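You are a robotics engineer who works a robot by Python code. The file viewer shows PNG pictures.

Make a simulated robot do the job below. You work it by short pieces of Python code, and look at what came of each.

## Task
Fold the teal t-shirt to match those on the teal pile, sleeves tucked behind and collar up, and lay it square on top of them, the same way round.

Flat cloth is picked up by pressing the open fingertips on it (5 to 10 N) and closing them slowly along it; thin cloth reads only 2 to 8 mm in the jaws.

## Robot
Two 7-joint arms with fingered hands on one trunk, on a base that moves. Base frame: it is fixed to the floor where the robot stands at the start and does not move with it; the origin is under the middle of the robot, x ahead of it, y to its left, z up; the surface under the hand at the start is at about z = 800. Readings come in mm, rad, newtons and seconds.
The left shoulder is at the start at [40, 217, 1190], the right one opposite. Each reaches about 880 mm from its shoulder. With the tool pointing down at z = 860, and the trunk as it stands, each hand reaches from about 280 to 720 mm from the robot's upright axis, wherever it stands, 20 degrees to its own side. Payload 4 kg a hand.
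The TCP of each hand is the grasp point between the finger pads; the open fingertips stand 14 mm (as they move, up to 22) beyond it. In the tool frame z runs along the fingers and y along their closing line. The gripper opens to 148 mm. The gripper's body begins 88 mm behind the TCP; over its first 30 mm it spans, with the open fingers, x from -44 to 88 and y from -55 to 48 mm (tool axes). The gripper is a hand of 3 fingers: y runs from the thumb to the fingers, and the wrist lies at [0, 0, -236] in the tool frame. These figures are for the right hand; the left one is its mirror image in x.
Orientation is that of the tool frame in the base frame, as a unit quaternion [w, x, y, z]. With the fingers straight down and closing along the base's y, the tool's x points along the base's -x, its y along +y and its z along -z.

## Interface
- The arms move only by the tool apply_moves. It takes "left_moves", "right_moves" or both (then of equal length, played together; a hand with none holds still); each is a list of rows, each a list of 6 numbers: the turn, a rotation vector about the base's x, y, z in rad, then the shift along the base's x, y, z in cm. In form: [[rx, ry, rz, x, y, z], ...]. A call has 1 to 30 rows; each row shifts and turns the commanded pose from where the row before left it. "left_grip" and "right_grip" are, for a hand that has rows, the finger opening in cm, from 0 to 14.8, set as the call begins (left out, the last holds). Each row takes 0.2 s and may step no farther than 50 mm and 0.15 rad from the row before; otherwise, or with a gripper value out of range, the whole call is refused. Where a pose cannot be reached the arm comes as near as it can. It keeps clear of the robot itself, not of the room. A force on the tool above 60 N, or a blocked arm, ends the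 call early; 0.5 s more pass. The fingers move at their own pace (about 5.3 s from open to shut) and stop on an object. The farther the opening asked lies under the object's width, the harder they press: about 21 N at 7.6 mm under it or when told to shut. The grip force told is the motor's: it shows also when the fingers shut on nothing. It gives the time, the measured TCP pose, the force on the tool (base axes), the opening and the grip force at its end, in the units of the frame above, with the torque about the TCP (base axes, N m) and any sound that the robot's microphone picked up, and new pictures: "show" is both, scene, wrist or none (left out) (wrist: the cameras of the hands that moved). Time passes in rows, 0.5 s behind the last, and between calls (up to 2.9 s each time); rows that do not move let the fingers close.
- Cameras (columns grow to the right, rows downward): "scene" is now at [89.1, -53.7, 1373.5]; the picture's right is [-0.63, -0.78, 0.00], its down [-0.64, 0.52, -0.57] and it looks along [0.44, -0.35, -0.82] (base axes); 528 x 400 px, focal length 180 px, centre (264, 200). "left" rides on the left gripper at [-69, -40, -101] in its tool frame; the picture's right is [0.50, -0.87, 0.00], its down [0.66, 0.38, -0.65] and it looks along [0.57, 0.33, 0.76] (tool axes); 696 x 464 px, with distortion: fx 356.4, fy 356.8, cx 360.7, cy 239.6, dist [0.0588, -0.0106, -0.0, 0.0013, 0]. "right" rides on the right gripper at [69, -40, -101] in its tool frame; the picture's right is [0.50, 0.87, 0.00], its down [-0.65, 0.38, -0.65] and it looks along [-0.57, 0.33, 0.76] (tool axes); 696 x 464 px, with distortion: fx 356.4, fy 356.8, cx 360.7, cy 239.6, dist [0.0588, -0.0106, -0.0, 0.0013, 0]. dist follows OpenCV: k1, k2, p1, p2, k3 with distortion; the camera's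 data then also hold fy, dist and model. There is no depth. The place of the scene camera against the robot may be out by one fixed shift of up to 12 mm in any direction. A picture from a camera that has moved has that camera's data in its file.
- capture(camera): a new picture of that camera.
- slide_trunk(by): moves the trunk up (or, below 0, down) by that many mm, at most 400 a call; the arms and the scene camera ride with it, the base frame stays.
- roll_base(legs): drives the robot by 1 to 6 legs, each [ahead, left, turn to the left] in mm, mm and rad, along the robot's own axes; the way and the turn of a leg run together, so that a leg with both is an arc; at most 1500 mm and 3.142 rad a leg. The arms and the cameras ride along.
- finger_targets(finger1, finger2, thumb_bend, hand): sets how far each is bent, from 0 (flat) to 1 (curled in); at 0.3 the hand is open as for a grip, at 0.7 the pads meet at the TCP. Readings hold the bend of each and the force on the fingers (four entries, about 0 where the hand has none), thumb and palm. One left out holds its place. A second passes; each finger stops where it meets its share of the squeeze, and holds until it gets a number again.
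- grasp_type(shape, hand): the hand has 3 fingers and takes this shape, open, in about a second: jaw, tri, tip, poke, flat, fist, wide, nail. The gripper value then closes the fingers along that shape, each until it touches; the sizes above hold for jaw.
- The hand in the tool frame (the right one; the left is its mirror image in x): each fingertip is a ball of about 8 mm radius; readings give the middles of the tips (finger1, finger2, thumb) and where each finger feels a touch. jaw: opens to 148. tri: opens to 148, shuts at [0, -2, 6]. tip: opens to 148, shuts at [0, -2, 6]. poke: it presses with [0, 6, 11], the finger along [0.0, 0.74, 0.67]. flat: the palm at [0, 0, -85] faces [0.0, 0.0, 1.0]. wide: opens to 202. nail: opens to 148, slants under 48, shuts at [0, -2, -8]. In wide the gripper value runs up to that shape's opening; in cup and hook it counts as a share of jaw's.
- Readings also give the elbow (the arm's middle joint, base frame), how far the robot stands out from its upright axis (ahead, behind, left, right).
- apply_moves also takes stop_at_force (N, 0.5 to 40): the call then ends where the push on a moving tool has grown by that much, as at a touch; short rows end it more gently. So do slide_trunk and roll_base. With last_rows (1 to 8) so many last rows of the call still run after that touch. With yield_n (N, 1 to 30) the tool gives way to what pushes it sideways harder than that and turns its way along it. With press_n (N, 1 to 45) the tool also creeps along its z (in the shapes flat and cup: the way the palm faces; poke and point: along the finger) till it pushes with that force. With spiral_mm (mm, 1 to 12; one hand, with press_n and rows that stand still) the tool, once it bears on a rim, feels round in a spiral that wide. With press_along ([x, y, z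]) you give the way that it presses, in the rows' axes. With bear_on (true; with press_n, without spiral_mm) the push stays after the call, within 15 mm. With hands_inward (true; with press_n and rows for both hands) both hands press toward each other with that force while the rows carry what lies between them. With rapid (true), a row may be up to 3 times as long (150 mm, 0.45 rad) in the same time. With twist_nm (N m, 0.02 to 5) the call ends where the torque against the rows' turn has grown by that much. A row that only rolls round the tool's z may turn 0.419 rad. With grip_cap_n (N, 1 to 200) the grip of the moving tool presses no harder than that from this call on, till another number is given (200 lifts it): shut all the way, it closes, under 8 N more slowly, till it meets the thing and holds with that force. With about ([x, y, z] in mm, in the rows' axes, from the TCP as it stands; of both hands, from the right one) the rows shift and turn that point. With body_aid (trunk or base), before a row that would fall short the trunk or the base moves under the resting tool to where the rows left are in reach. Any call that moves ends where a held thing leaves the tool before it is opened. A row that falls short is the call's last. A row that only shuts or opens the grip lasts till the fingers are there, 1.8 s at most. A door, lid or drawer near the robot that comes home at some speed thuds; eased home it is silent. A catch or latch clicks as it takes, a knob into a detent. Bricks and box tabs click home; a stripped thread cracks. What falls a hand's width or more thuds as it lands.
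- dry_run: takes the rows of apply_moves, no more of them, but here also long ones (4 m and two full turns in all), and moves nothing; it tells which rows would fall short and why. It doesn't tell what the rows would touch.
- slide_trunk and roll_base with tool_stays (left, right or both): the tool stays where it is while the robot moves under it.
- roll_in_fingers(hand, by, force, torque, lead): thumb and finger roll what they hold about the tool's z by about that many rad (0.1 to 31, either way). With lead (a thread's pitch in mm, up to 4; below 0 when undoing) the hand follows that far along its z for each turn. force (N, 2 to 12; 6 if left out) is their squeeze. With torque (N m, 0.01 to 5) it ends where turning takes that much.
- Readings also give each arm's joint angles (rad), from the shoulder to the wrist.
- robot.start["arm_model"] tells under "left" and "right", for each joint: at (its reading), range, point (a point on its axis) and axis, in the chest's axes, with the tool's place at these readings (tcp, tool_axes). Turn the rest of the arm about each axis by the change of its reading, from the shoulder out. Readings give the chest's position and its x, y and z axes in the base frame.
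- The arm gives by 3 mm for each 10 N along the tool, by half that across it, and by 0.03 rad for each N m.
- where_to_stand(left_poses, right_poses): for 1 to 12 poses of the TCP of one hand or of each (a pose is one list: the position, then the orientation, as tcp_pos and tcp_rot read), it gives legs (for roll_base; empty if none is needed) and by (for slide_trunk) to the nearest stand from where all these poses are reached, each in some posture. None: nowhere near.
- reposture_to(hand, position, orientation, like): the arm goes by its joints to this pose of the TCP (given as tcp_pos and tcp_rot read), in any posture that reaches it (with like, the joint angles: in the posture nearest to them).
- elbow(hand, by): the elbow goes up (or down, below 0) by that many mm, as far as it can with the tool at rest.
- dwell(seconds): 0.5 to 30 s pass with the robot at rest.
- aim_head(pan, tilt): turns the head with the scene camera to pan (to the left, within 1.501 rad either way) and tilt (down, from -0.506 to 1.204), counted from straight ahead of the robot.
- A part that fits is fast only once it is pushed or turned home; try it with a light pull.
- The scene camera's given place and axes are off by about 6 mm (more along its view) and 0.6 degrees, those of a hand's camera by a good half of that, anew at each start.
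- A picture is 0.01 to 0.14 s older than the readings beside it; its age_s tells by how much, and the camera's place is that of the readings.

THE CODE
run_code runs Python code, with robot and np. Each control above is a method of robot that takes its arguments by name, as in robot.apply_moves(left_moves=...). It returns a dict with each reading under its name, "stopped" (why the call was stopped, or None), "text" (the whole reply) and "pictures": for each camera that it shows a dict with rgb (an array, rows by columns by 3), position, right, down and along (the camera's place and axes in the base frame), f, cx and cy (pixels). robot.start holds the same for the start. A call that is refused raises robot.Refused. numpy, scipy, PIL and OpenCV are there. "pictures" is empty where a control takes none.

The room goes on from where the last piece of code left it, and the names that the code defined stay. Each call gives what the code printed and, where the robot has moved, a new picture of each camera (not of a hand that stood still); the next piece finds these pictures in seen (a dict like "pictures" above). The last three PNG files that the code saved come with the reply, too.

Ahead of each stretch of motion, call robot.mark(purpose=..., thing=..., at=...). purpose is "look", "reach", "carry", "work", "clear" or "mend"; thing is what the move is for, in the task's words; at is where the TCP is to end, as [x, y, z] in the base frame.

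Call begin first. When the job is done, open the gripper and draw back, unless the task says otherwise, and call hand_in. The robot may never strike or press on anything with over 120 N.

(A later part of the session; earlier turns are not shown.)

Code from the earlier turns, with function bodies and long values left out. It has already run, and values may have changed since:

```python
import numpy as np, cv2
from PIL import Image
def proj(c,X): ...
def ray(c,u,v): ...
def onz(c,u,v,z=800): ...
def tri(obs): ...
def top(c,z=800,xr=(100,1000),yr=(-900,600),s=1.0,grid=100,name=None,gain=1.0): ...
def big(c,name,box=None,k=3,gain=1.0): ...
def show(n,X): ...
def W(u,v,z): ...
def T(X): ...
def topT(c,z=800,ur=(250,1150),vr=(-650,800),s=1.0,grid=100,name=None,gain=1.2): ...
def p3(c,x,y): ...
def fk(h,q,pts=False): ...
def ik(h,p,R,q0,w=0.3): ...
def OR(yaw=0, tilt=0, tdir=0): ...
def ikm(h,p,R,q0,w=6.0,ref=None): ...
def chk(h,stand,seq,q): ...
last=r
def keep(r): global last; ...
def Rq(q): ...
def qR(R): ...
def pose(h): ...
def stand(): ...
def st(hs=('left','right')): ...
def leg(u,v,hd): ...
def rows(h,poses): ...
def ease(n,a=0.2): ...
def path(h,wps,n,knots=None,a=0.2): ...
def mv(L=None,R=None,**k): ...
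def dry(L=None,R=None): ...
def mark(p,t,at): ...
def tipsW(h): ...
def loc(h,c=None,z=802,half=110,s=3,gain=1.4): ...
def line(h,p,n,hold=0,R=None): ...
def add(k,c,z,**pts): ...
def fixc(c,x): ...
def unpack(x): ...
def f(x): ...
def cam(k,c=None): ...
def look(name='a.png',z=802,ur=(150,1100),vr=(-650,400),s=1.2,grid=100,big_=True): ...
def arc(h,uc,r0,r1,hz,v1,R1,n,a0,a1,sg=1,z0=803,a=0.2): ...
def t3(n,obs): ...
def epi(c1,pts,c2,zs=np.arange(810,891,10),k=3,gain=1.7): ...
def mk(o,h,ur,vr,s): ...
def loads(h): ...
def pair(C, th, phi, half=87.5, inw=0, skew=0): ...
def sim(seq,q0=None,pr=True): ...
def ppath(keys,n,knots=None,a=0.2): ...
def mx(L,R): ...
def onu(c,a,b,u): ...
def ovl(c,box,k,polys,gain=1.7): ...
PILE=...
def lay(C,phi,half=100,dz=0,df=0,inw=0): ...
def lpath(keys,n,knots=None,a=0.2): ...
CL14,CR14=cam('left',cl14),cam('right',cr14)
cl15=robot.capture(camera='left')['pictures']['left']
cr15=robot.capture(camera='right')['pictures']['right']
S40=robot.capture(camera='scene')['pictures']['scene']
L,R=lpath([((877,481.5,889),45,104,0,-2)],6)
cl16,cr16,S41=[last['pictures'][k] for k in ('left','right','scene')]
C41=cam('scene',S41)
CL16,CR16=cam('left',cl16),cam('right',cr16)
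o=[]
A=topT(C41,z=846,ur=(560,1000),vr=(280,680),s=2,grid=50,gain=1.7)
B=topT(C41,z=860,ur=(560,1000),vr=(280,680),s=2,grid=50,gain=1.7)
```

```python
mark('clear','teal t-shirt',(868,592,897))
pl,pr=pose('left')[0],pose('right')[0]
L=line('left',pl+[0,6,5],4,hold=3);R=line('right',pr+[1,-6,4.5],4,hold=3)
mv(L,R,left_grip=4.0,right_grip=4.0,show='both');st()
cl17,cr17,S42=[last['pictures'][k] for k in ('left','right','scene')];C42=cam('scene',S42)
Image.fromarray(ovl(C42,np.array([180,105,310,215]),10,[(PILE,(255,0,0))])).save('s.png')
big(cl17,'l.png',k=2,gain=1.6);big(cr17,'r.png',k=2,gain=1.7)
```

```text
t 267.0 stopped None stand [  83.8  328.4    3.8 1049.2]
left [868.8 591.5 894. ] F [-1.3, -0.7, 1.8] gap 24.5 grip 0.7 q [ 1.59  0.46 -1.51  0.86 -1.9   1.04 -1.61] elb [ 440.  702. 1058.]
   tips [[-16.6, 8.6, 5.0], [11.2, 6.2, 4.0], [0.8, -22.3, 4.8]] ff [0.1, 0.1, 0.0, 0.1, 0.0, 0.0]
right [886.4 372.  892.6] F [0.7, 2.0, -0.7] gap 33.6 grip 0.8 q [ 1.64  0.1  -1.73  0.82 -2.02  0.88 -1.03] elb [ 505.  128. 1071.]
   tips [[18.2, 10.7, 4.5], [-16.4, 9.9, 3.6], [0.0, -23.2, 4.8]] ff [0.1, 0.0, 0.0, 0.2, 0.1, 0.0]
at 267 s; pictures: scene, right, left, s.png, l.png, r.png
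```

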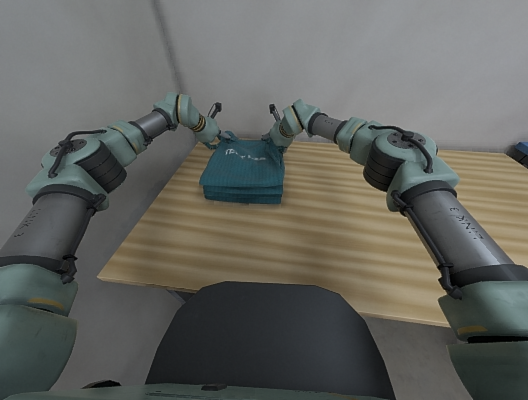

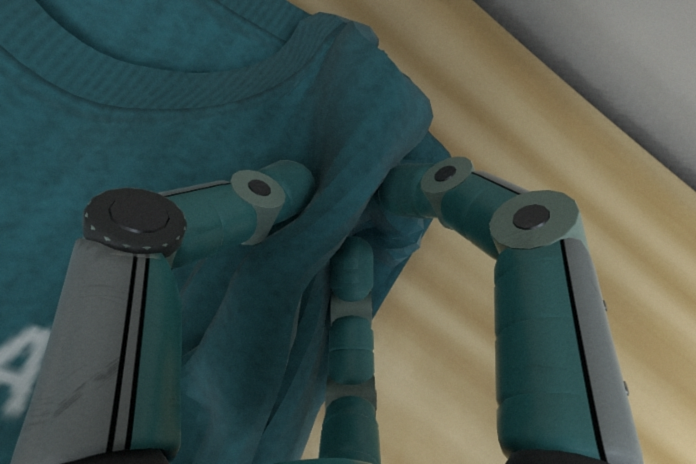

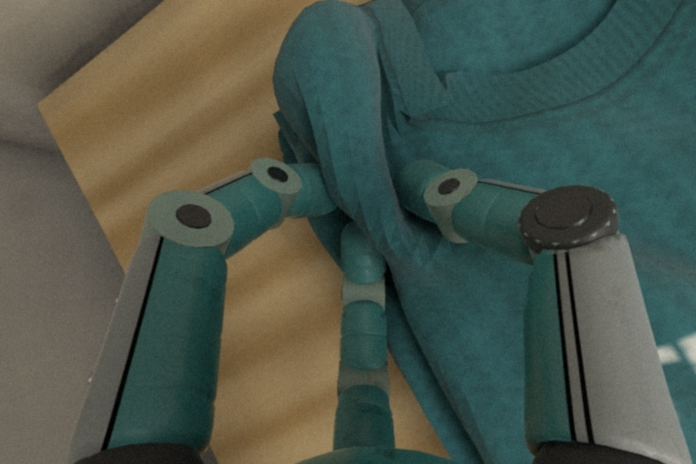

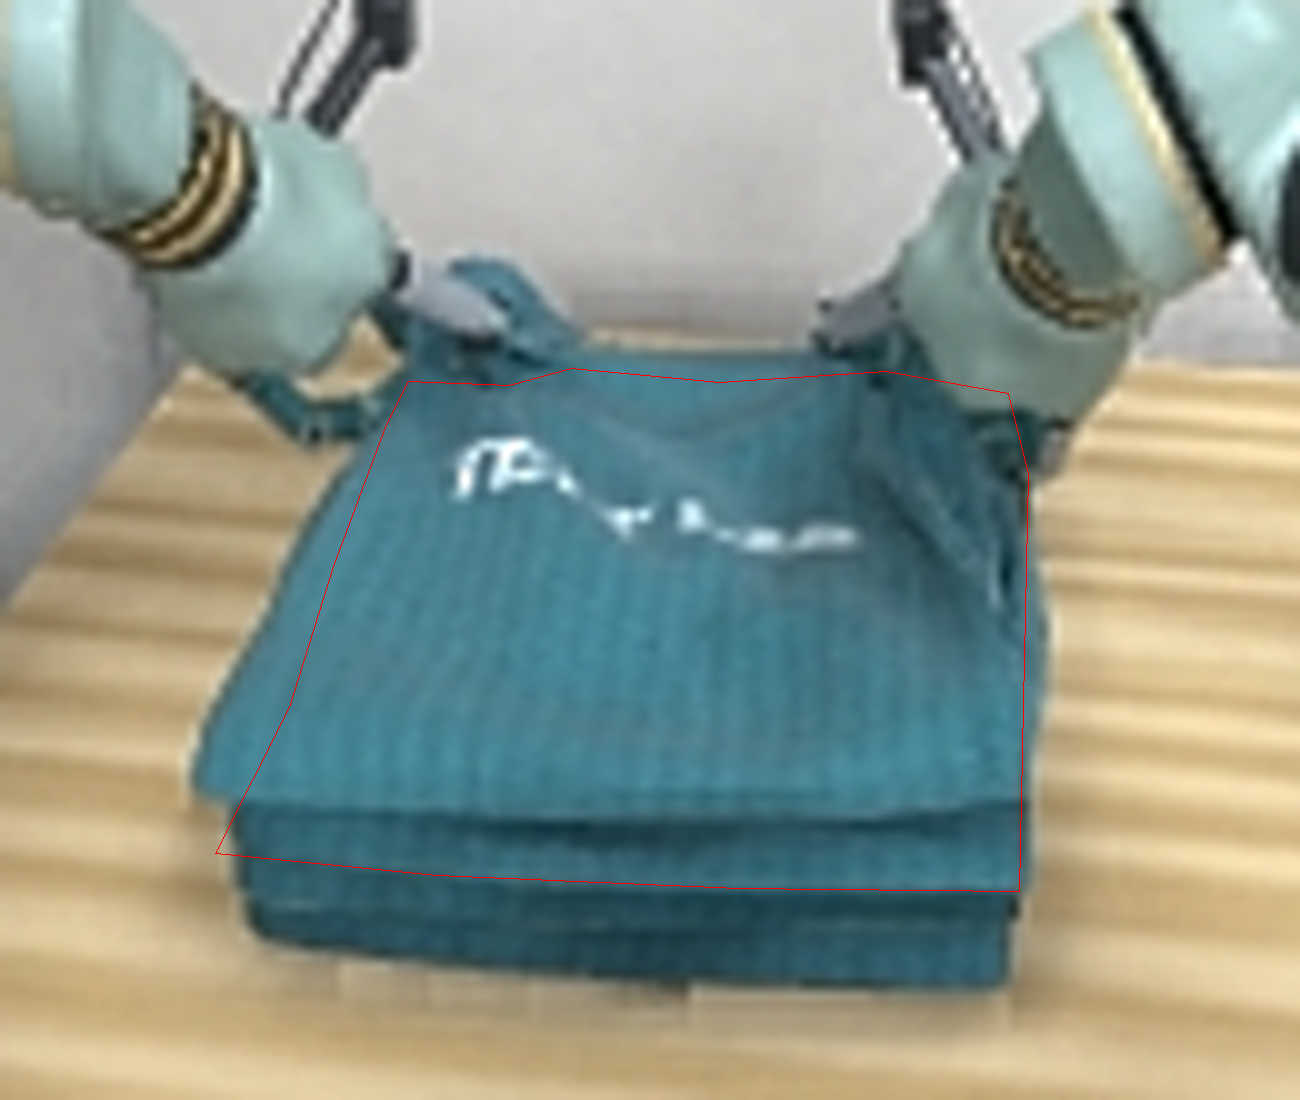

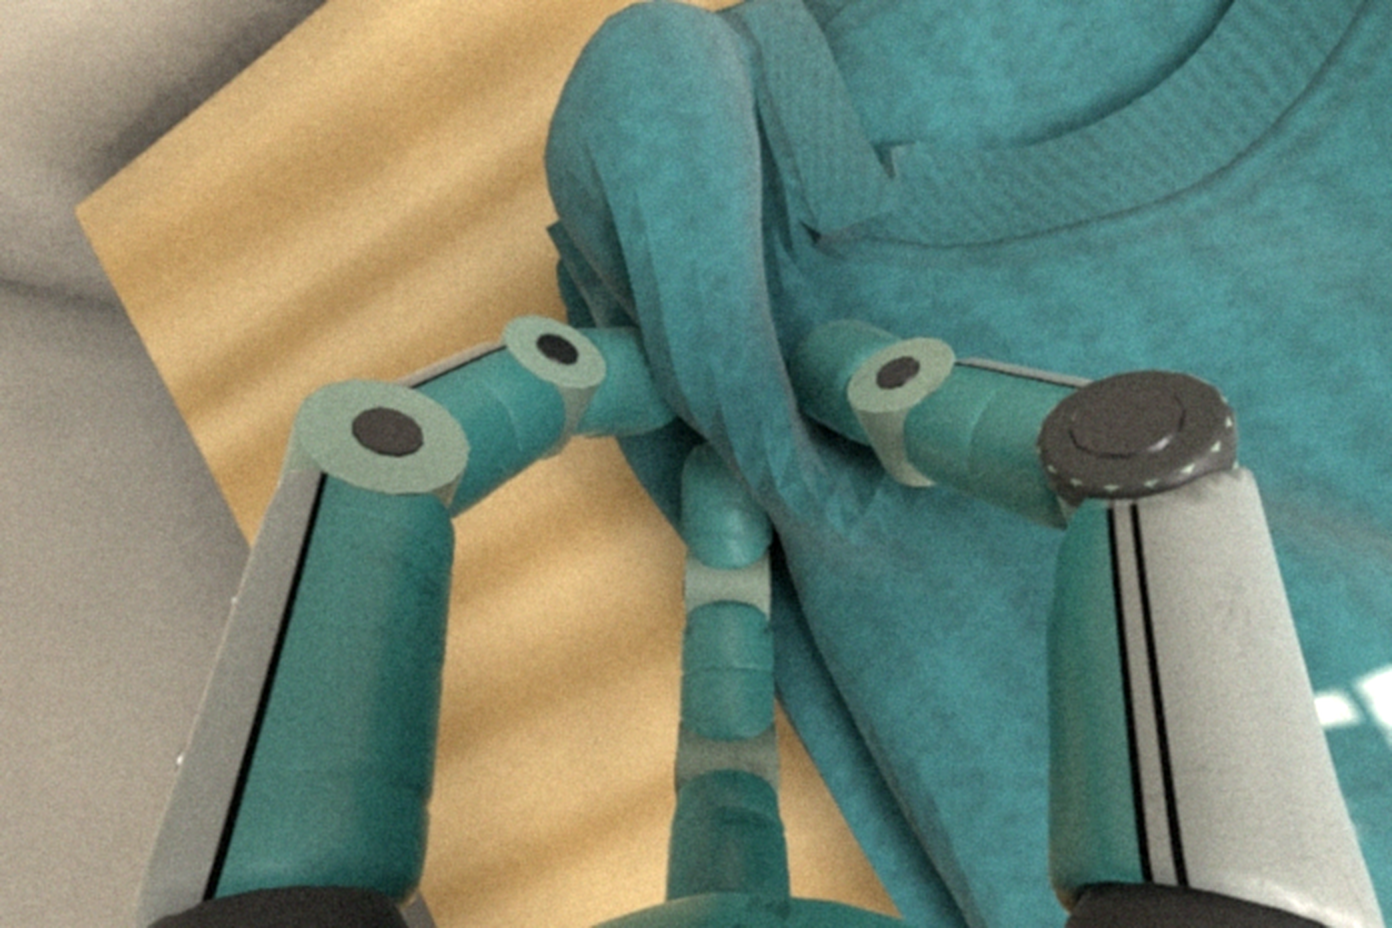

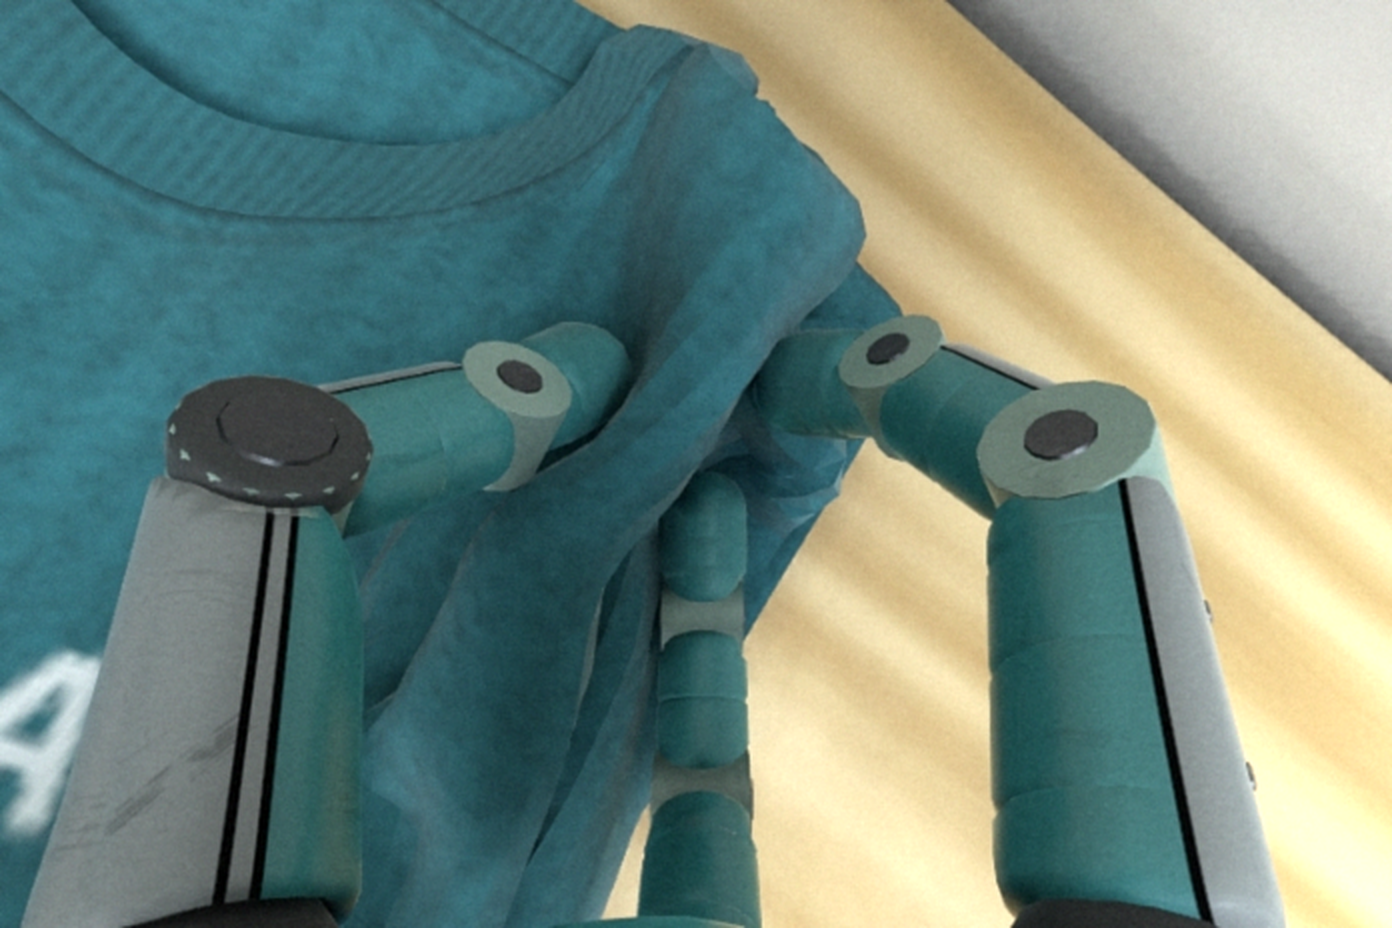

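```python
mark('clear','teal t-shirt',(868,650,897))
pl,Rl_=pose('left');pr,Rr_=pose('right')
L=path('left',[(pl+[0,14,2.5],None),(pl+[1,38,1],None),(pl+[1,62,1],None)],9)
R=path('right',[(pr+[1,-14,2.5],None),(pr+[2,-38,1],None),(pr+[3,-62,1],None)],9)
q=chk('left',stand(),[L[-1]],np.array(last['left_joint angles']));q=chk('right',stand(),[R[-1]],np.array(last['right_joint angles']))
dry(L,R)
```

```text
left [869.78003816 653.5052031  895.        ] [ 1.59  0.43 -1.52  0.58 -1.7   1.06 -1.94] err 0.1 elbow [ 440.  696. 1058.]
right [889.35904701 309.95685205 893.6       ] [ 1.62  0.22 -1.7   0.84 -1.96  0.86 -1.16] err 0.1 elbow [ 498.   89. 1066.]
every row is in reach
left fingertips at the last pose, as now bent (base frame): [[1037.0, 382.0, 901.0], [1016.0, 385.0, 883.0], [1012.0, 358.0, 895.0]]
right fingertips at the last pose, as now bent (base frame): [[955.0, 31.0, 902.0], [930.0, 38.0, 877.0], [944.0, 67.0, 895.0]]
at 267 s; pictures: scene
```

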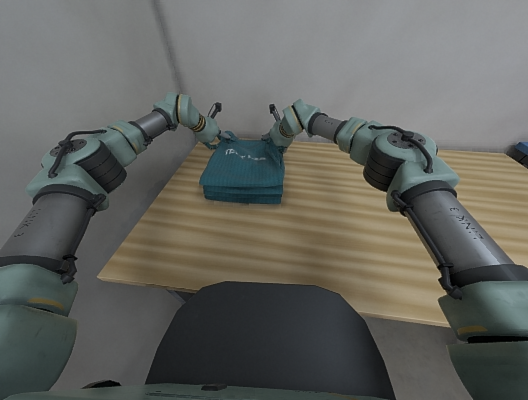

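```python
mv(L,R,left_grip=4.2,right_grip=4.2,show='both');st()
cl18,cr18,S43=[last['pictures'][k] for k in ('left','right','scene')];C43=cam('scene',S43)
Image.fromarray(ovl(C43,np.array([180,105,310,215]),10,[(PILE,(255,0,0))])).save('s.png')
big(cl18,'l.png',k=2,gain=1.6);big(cr18,'r.png',k=2,gain=1.7)
```

```text
t 270.2 stopped None stand [  83.8  328.4    3.8 1049.2]
left [868.9 653.3 895.1] F [-1.2, -0.9, 1.6] gap 41.9 grip 0.0 q [ 1.58  0.5  -1.47  0.72 -1.8   1.07 -1.85] elb [ 434.  715. 1056.]
   tips [[-24.2, 14.4, 6.3], [24.8, 14.4, 6.0], [-0.2, -29.2, 5.9]] ff [0.1, 0.0, 0.0, 0.1, 0.0, 0.0]
right [889.  309.4 893.8] F [0.5, 1.8, -0.6] gap 41.0 grip 0.0 q [ 1.65  0.26 -1.72  0.95 -2.01  0.87 -1.06] elb [ 502.   72. 1074.]
   tips [[24.6, 13.7, 5.8], [-25.7, 15.3, 6.7], [0.5, -29.3, 6.9]] ff [0.0, 0.0, 0.0, 0.0, 0.0, 0.1]
at 270 s; pictures: scene, right, left, s.png, l.png, r.png
```

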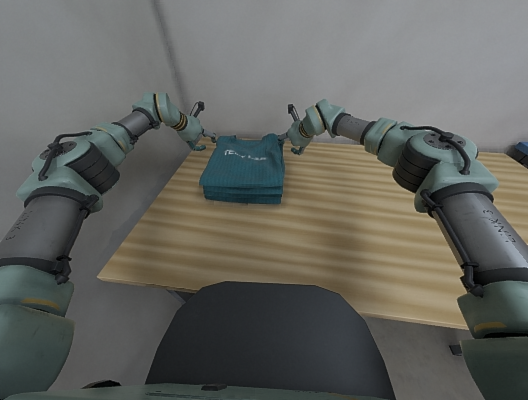

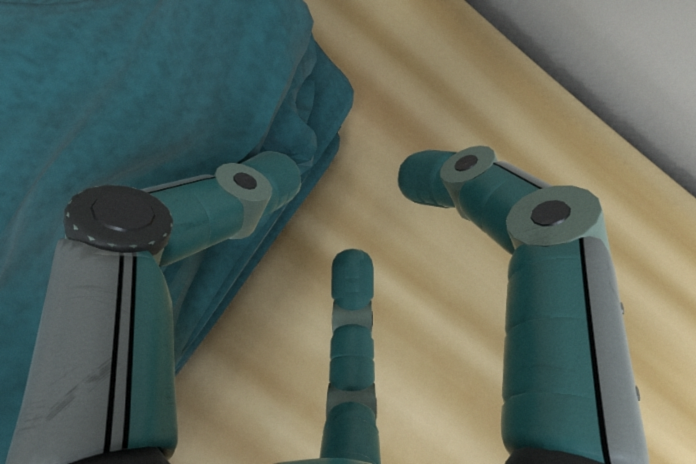

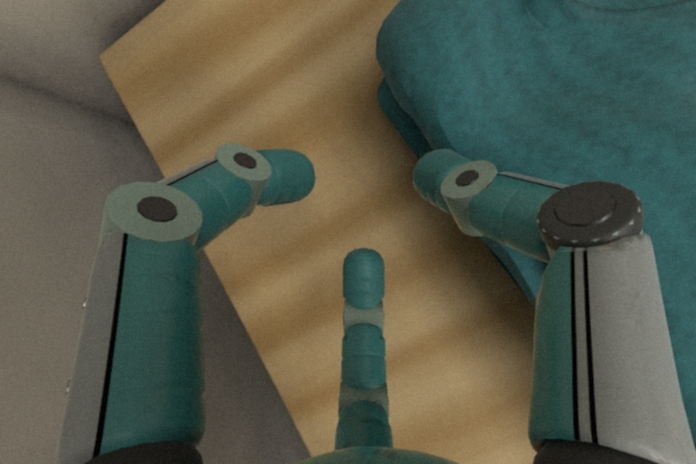

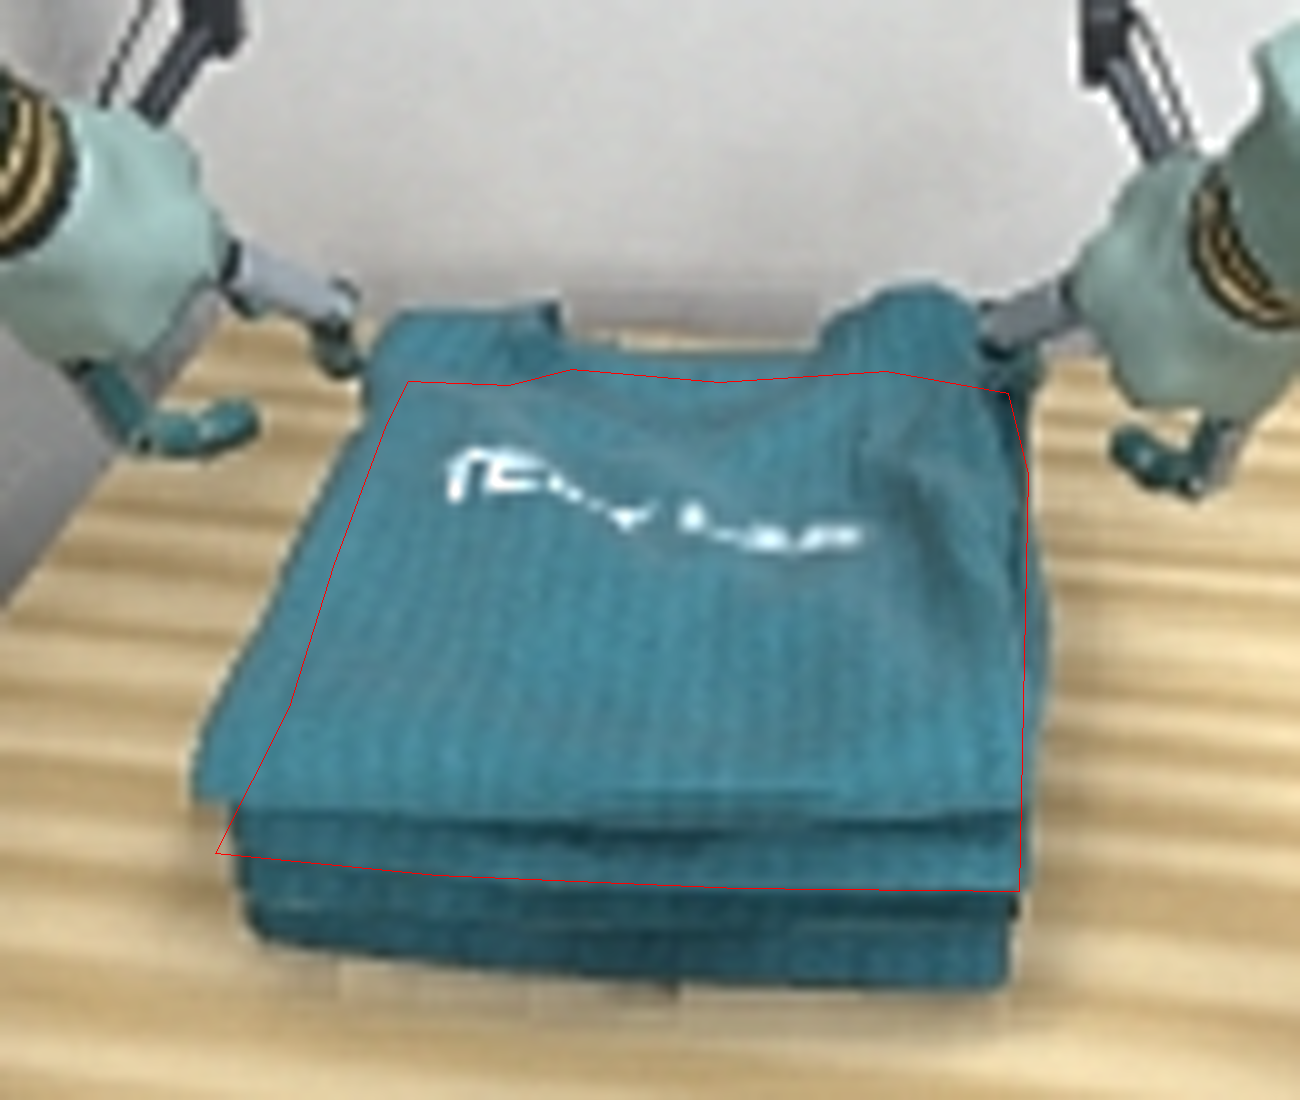

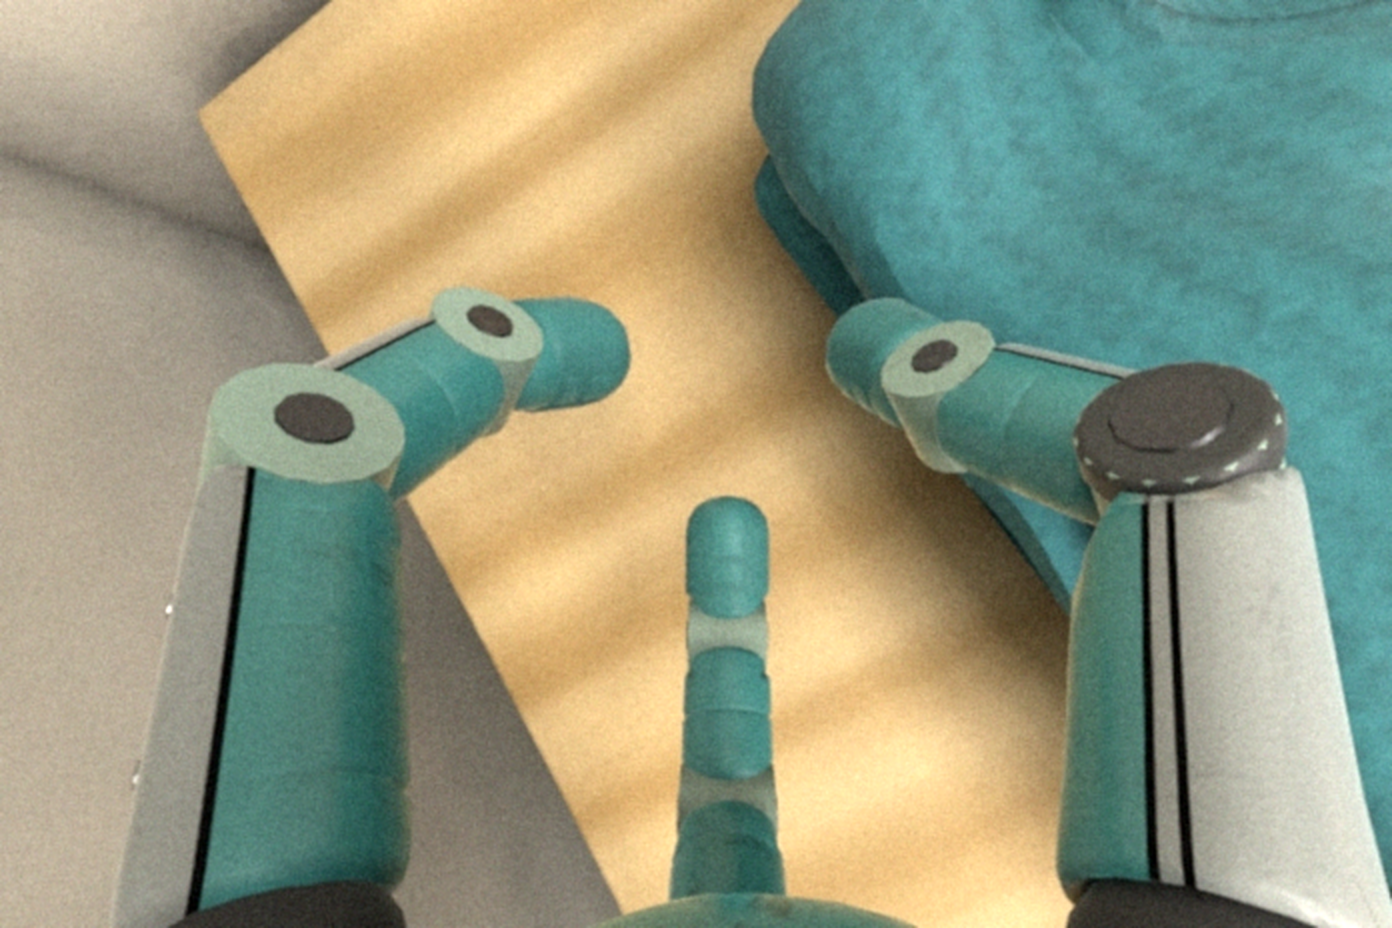

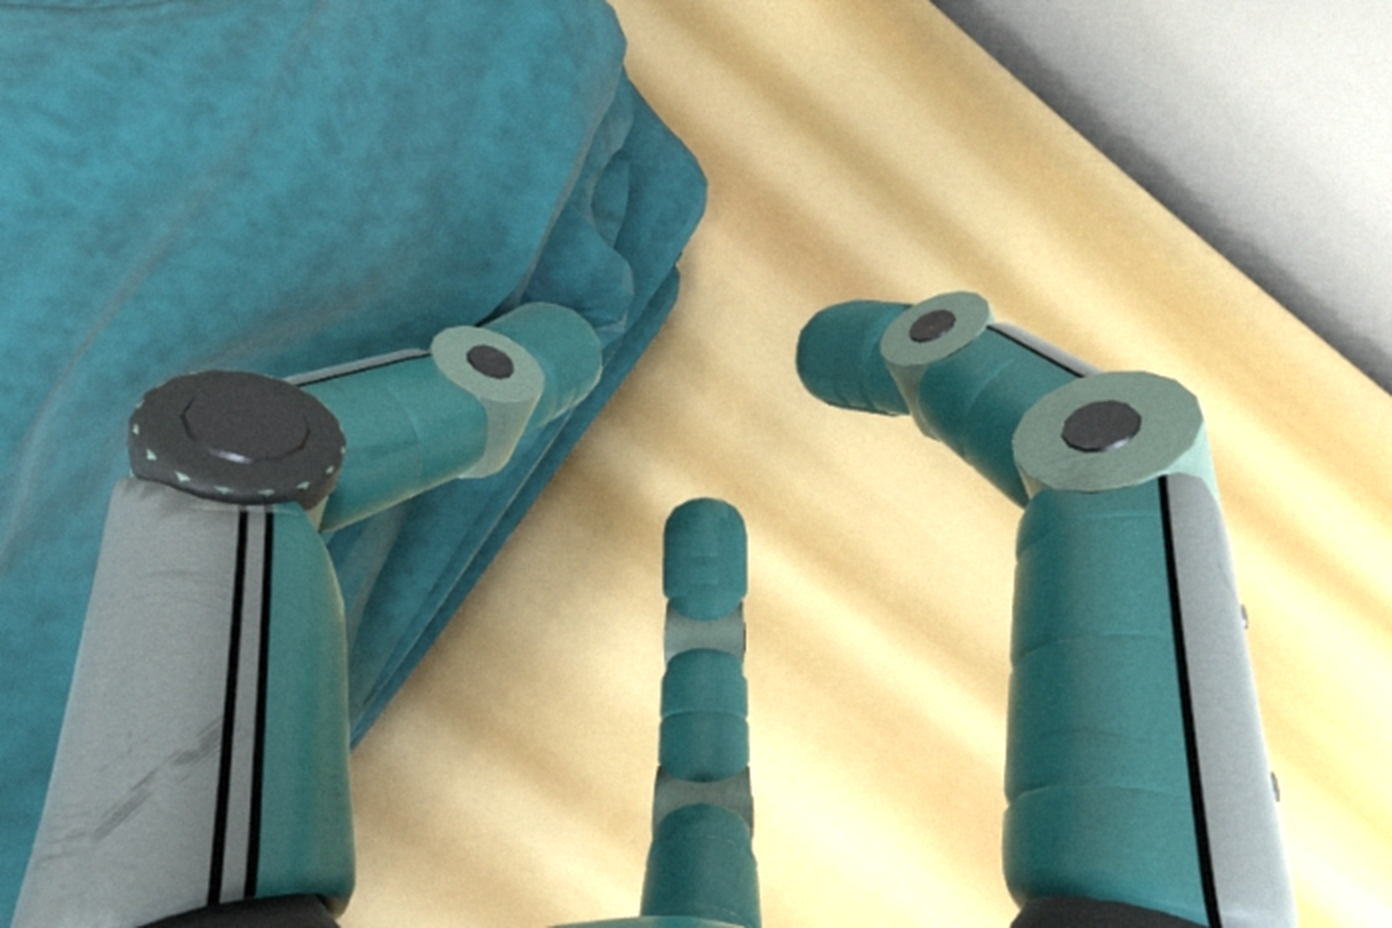

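```python
mark('clear','teal t-shirt',(775,600,1075))
PLs=[lay((868,481,945),44,176),lay((830,478,1015),38,155),lay((785,474,1072),33,128)]
L=path('left',[p['left'] for p in PLs],14,knots=[0,55,140,225]);R=path('right',[p['right'] for p in PLs],14,knots=[0,55,140,225]);mx(L,R)
q=chk('left',stand(),[L[i] for i in (3,7,10,13)],np.array(last['left_joint angles']))
dry(L,R)
```

```text
max row [0.023, 1.93, 0.023, 1.92]
left [857.15333902 656.67089523 945.31689805] [ 1.68  0.47 -1.54  0.64 -1.72  1.16 -1.91] err 0.1 elbow [ 433.  708. 1088.]
left [ 824.55195986  635.55388195 1008.64730641] [ 1.82  0.47 -1.59  0.72 -1.77  1.39 -1.87] err 0.1 elbow [ 424.  709. 1133.]
left [ 796.55066062  615.88787457 1049.16461443] [ 1.91  0.47 -1.62  0.79 -1.79  1.53 -1.83] err 0.1 elbow [ 415.  709. 1162.]
left [ 777.18578694  601.7612542  1072.        ] [ 1.97  0.47 -1.64  0.83 -1.79  1.61 -1.8 ] err 0.1 elbow [ 408.  708. 1180.]
every row is in reach
left fingertips at the last pose, as now bent (base frame): [[945.0, 360.0, 1077.0], [904.0, 373.0, 1052.0], [908.0, 328.0, 1073.0]]
right fingertips at the last pose, as now bent (base frame): [[881.0, 90.0, 1078.0], [840.0, 98.0, 1051.0], [864.0, 136.0, 1074.0]]
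at 270 s; pictures: scene
```

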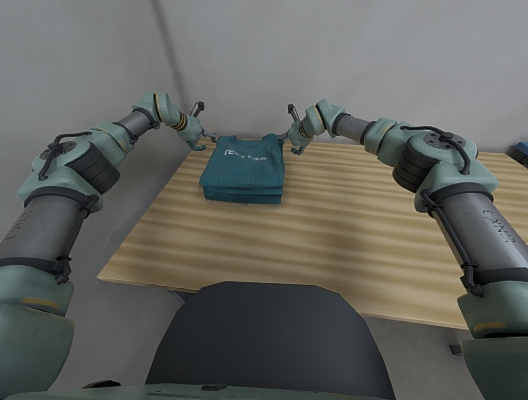

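```python
mv(L,R,show='both');st()
cl19,cr19,S44=[last['pictures'][k] for k in ('left','right','scene')];C44=cam('scene',S44);CL19,CR19=cam('left',cl19),cam('right',cr19)
Image.fromarray(ovl(C44,np.array([180,105,310,215]),10,[(PILE,(255,0,0))])).save('s.png')
big(cl19,'l.png',k=2,gain=1.6);big(cr19,'r.png',k=2,gain=1.7)
```

```text
t 273.6 stopped None stand [  83.8  328.4    3.8 1049.2]
left [ 777.3  601.7 1072.2] F [-1.2, -0.4, 0.9] gap 41.9 grip 0.2 q [ 1.98  0.51 -1.61  0.91 -1.81  1.62 -1.77] elb [ 405.  717. 1180.]
   tips [[-24.2, 14.4, 6.3], [24.8, 14.4, 6.0], [-0.2, -29.2, 5.9]] ff [0.0, 0.0, 0.0, 0.0, 0.0, 0.0]
right [ 792.5  346.8 1072.4] F [0.9, 1.2, -0.9] gap 41.0 grip 0.1 q [ 2.02  0.21 -1.72  1.02 -1.79  1.38 -1.21] elb [ 471.   86. 1203.]
   tips [[24.6, 13.7, 5.8], [-25.7, 15.3, 6.7], [0.5, -29.3, 6.9]] ff [0.0, 0.1, 0.1, 0.0, 0.0, 0.0]
at 274 s; pictures: scene, right, left, s.png, l.png, r.png
```

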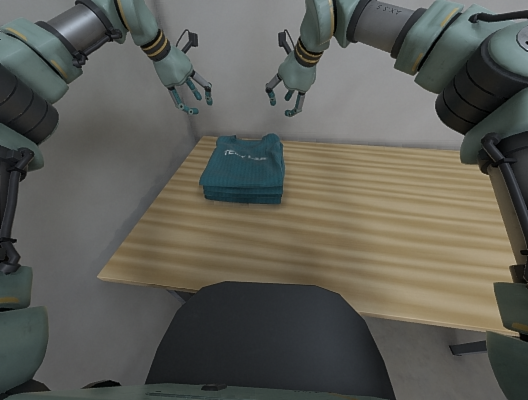

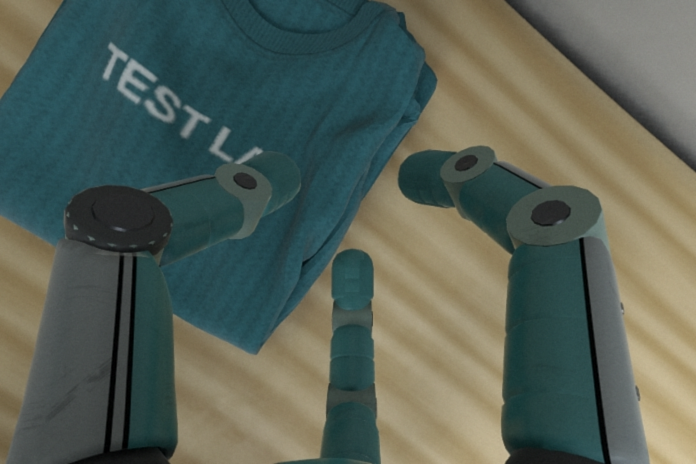

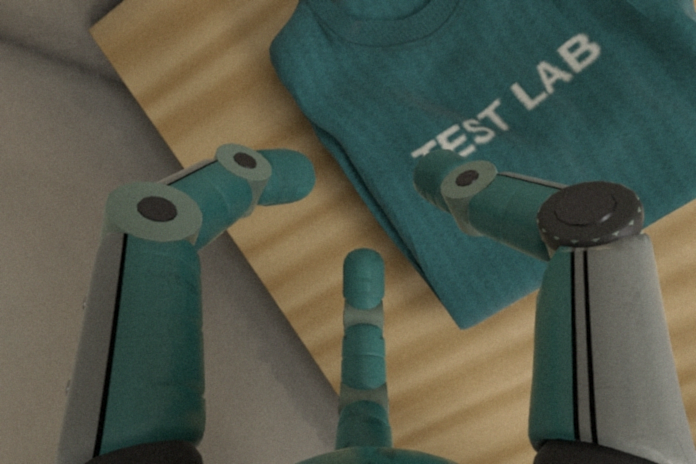

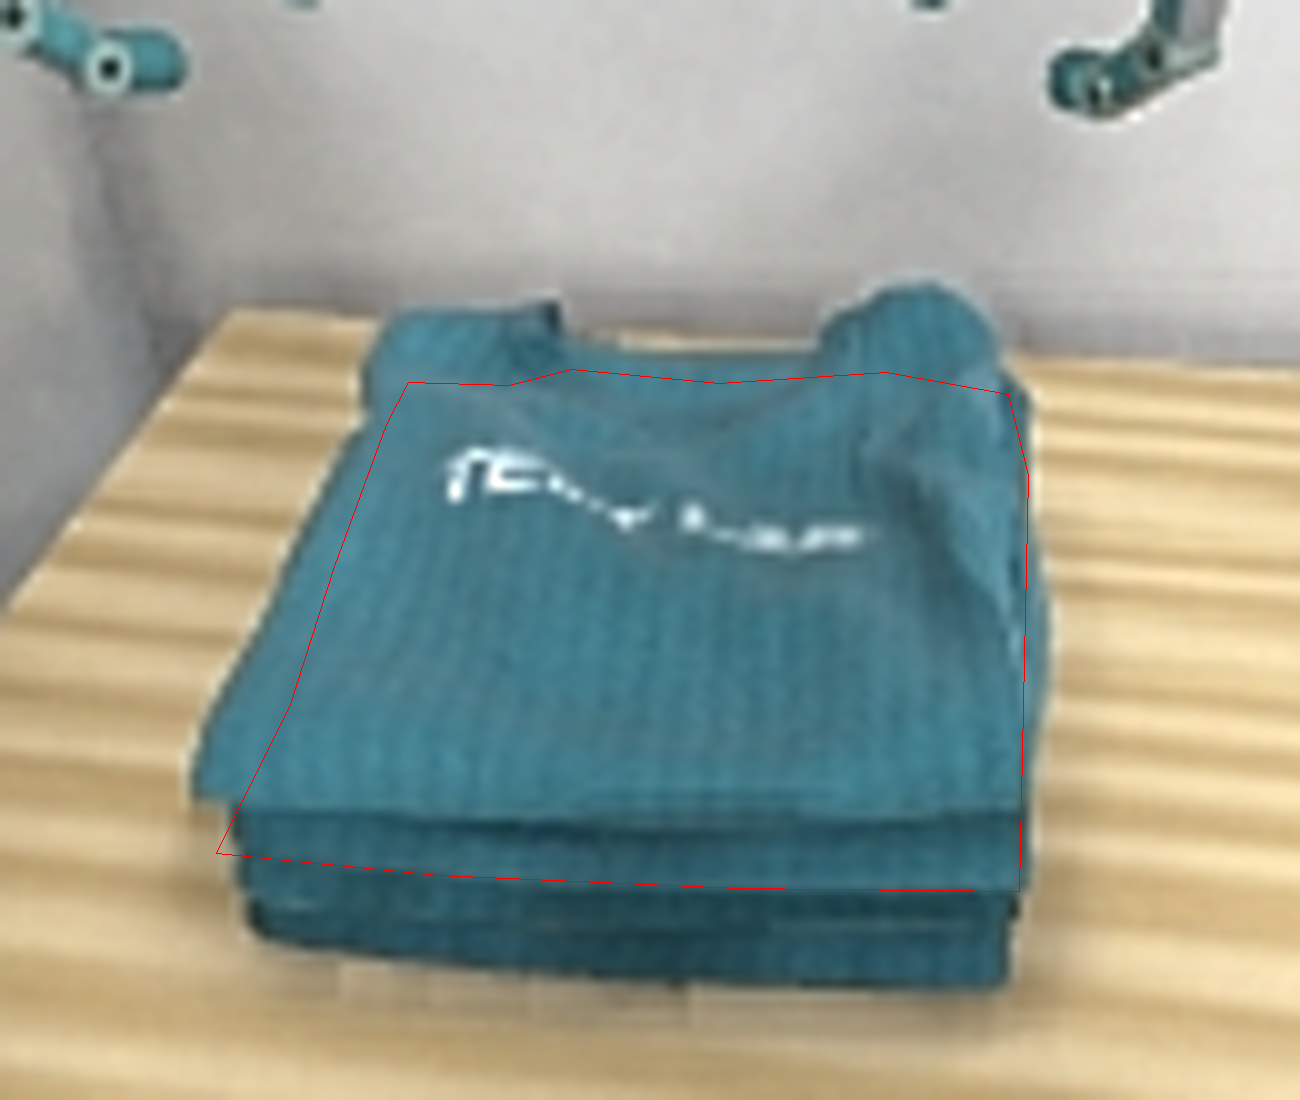

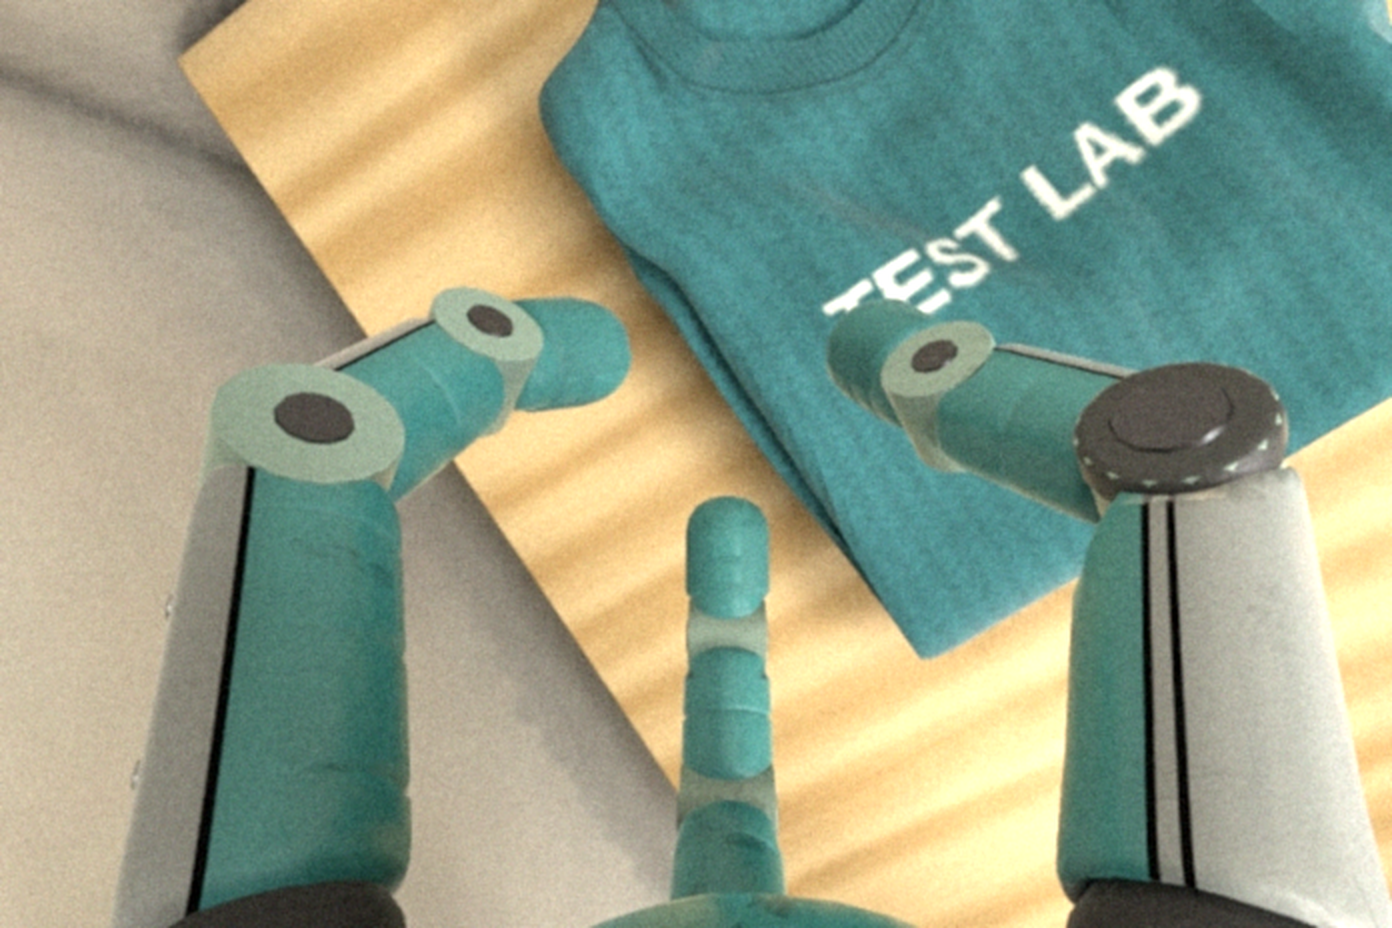

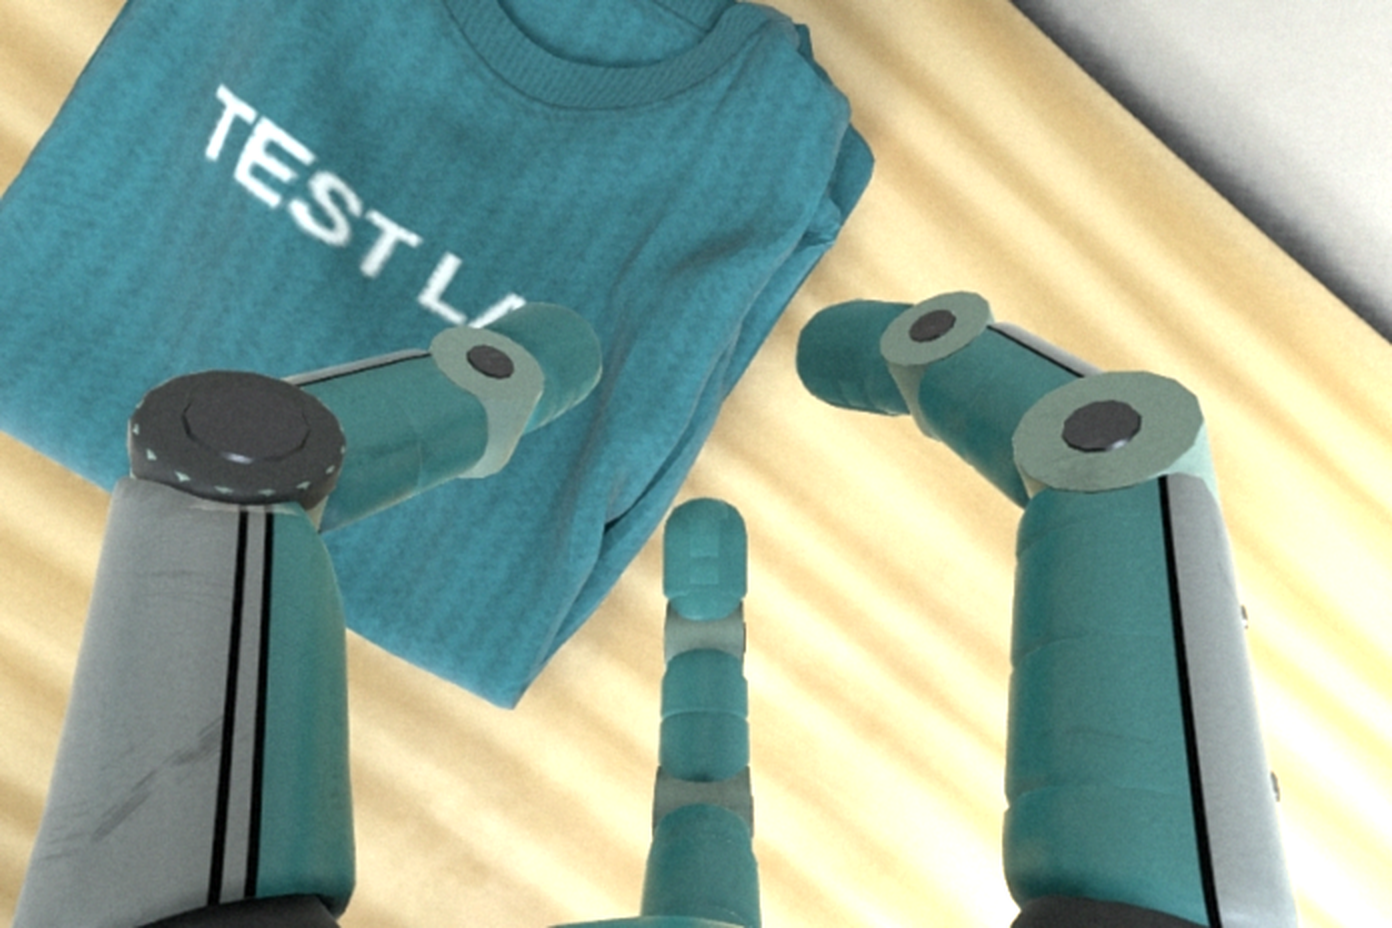

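```python
t3('near-left',[(CL19,462,329),(C44,180+19.2-.5,105+79.0-.5)])
t3('near-right',[(CR19,257,354),(C44,180+103.3-.5,105+80.8-.5)])
t3('L corner',[(CL19,529.5,109.5),(CR19,209.5,149)])
t3('T2 foot',[(CL19,504,129.5),(CR19,184,137.5)])
t3('T1 topleft',[(CL19,412,153),(CR19,110,43.5)])
t3('collar seam',[(CL19,425,35),(CR19,268,50)])
t3('R shoulder',[(CR19,424,50),(cam('right',cr18),313,22)])
t3('R shoulder top',[(CR19,395,28),(C44,180+92-.5,105+28.5-.5)])
t3('L shoulder',[(CL19,270,52),(cam('left',cl18),376,47),(C44,180+37.5-.5,105+33-.5)])
def tv(c,z):
    ur,vr,s=(580,1020),(290,660),2
    o=topT(c,z=z,ur=ur,vr=vr,s=s,grid=50,gain=1.7)
    q=np.array([[(vr[1]-p[1])*s,(ur[1]-p[0])*s] for p in PILE],np.int32);cv2.polylines(o,[q],False,(255,0,0),1);return o
Image.fromarray(np.hstack([tv(CL19,874),tv(CR19,874)])).save('a.png')
```

```text
near-left [627.9 601.1 867.7] [array([-0.6,  0.8]), array([0.3, 0. ])]
near-right [644.9 327.7 872. ] [array([1.5, 1.1]), array([-0.5,  0. ])]
L corner [772.9 462.5 890.8] [array([-0.2, -0.3]), array([-0.2,  0.3])]
T2 foot [769.  484.5 886.9] [array([0.5, 0.8]), array([ 0.6, -0.7])]
T1 topleft [793.9 557.3 899.2] [array([0.3, 0.5]), array([ 0.3, -0.5])]
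collar seam [878.2 488.6 840.2] [array([0.3, 0.6]), array([ 0.3, -0.5])]
R shoulder [954.4 371.3 874. ] [array([-0.7,  0.6]), array([ 1.5, -1.2])]
R shoulder top [937.2 393.1 905.8] [array([4.7, 4.5]), array([-1.1, -0.2])]
L shoulder [926.3 618.1 881.4] [array([-2.6,  7.1]), array([-4. , 10.3]), array([ 2. , -0.8])]
at 274 s; pictures: a.png
```

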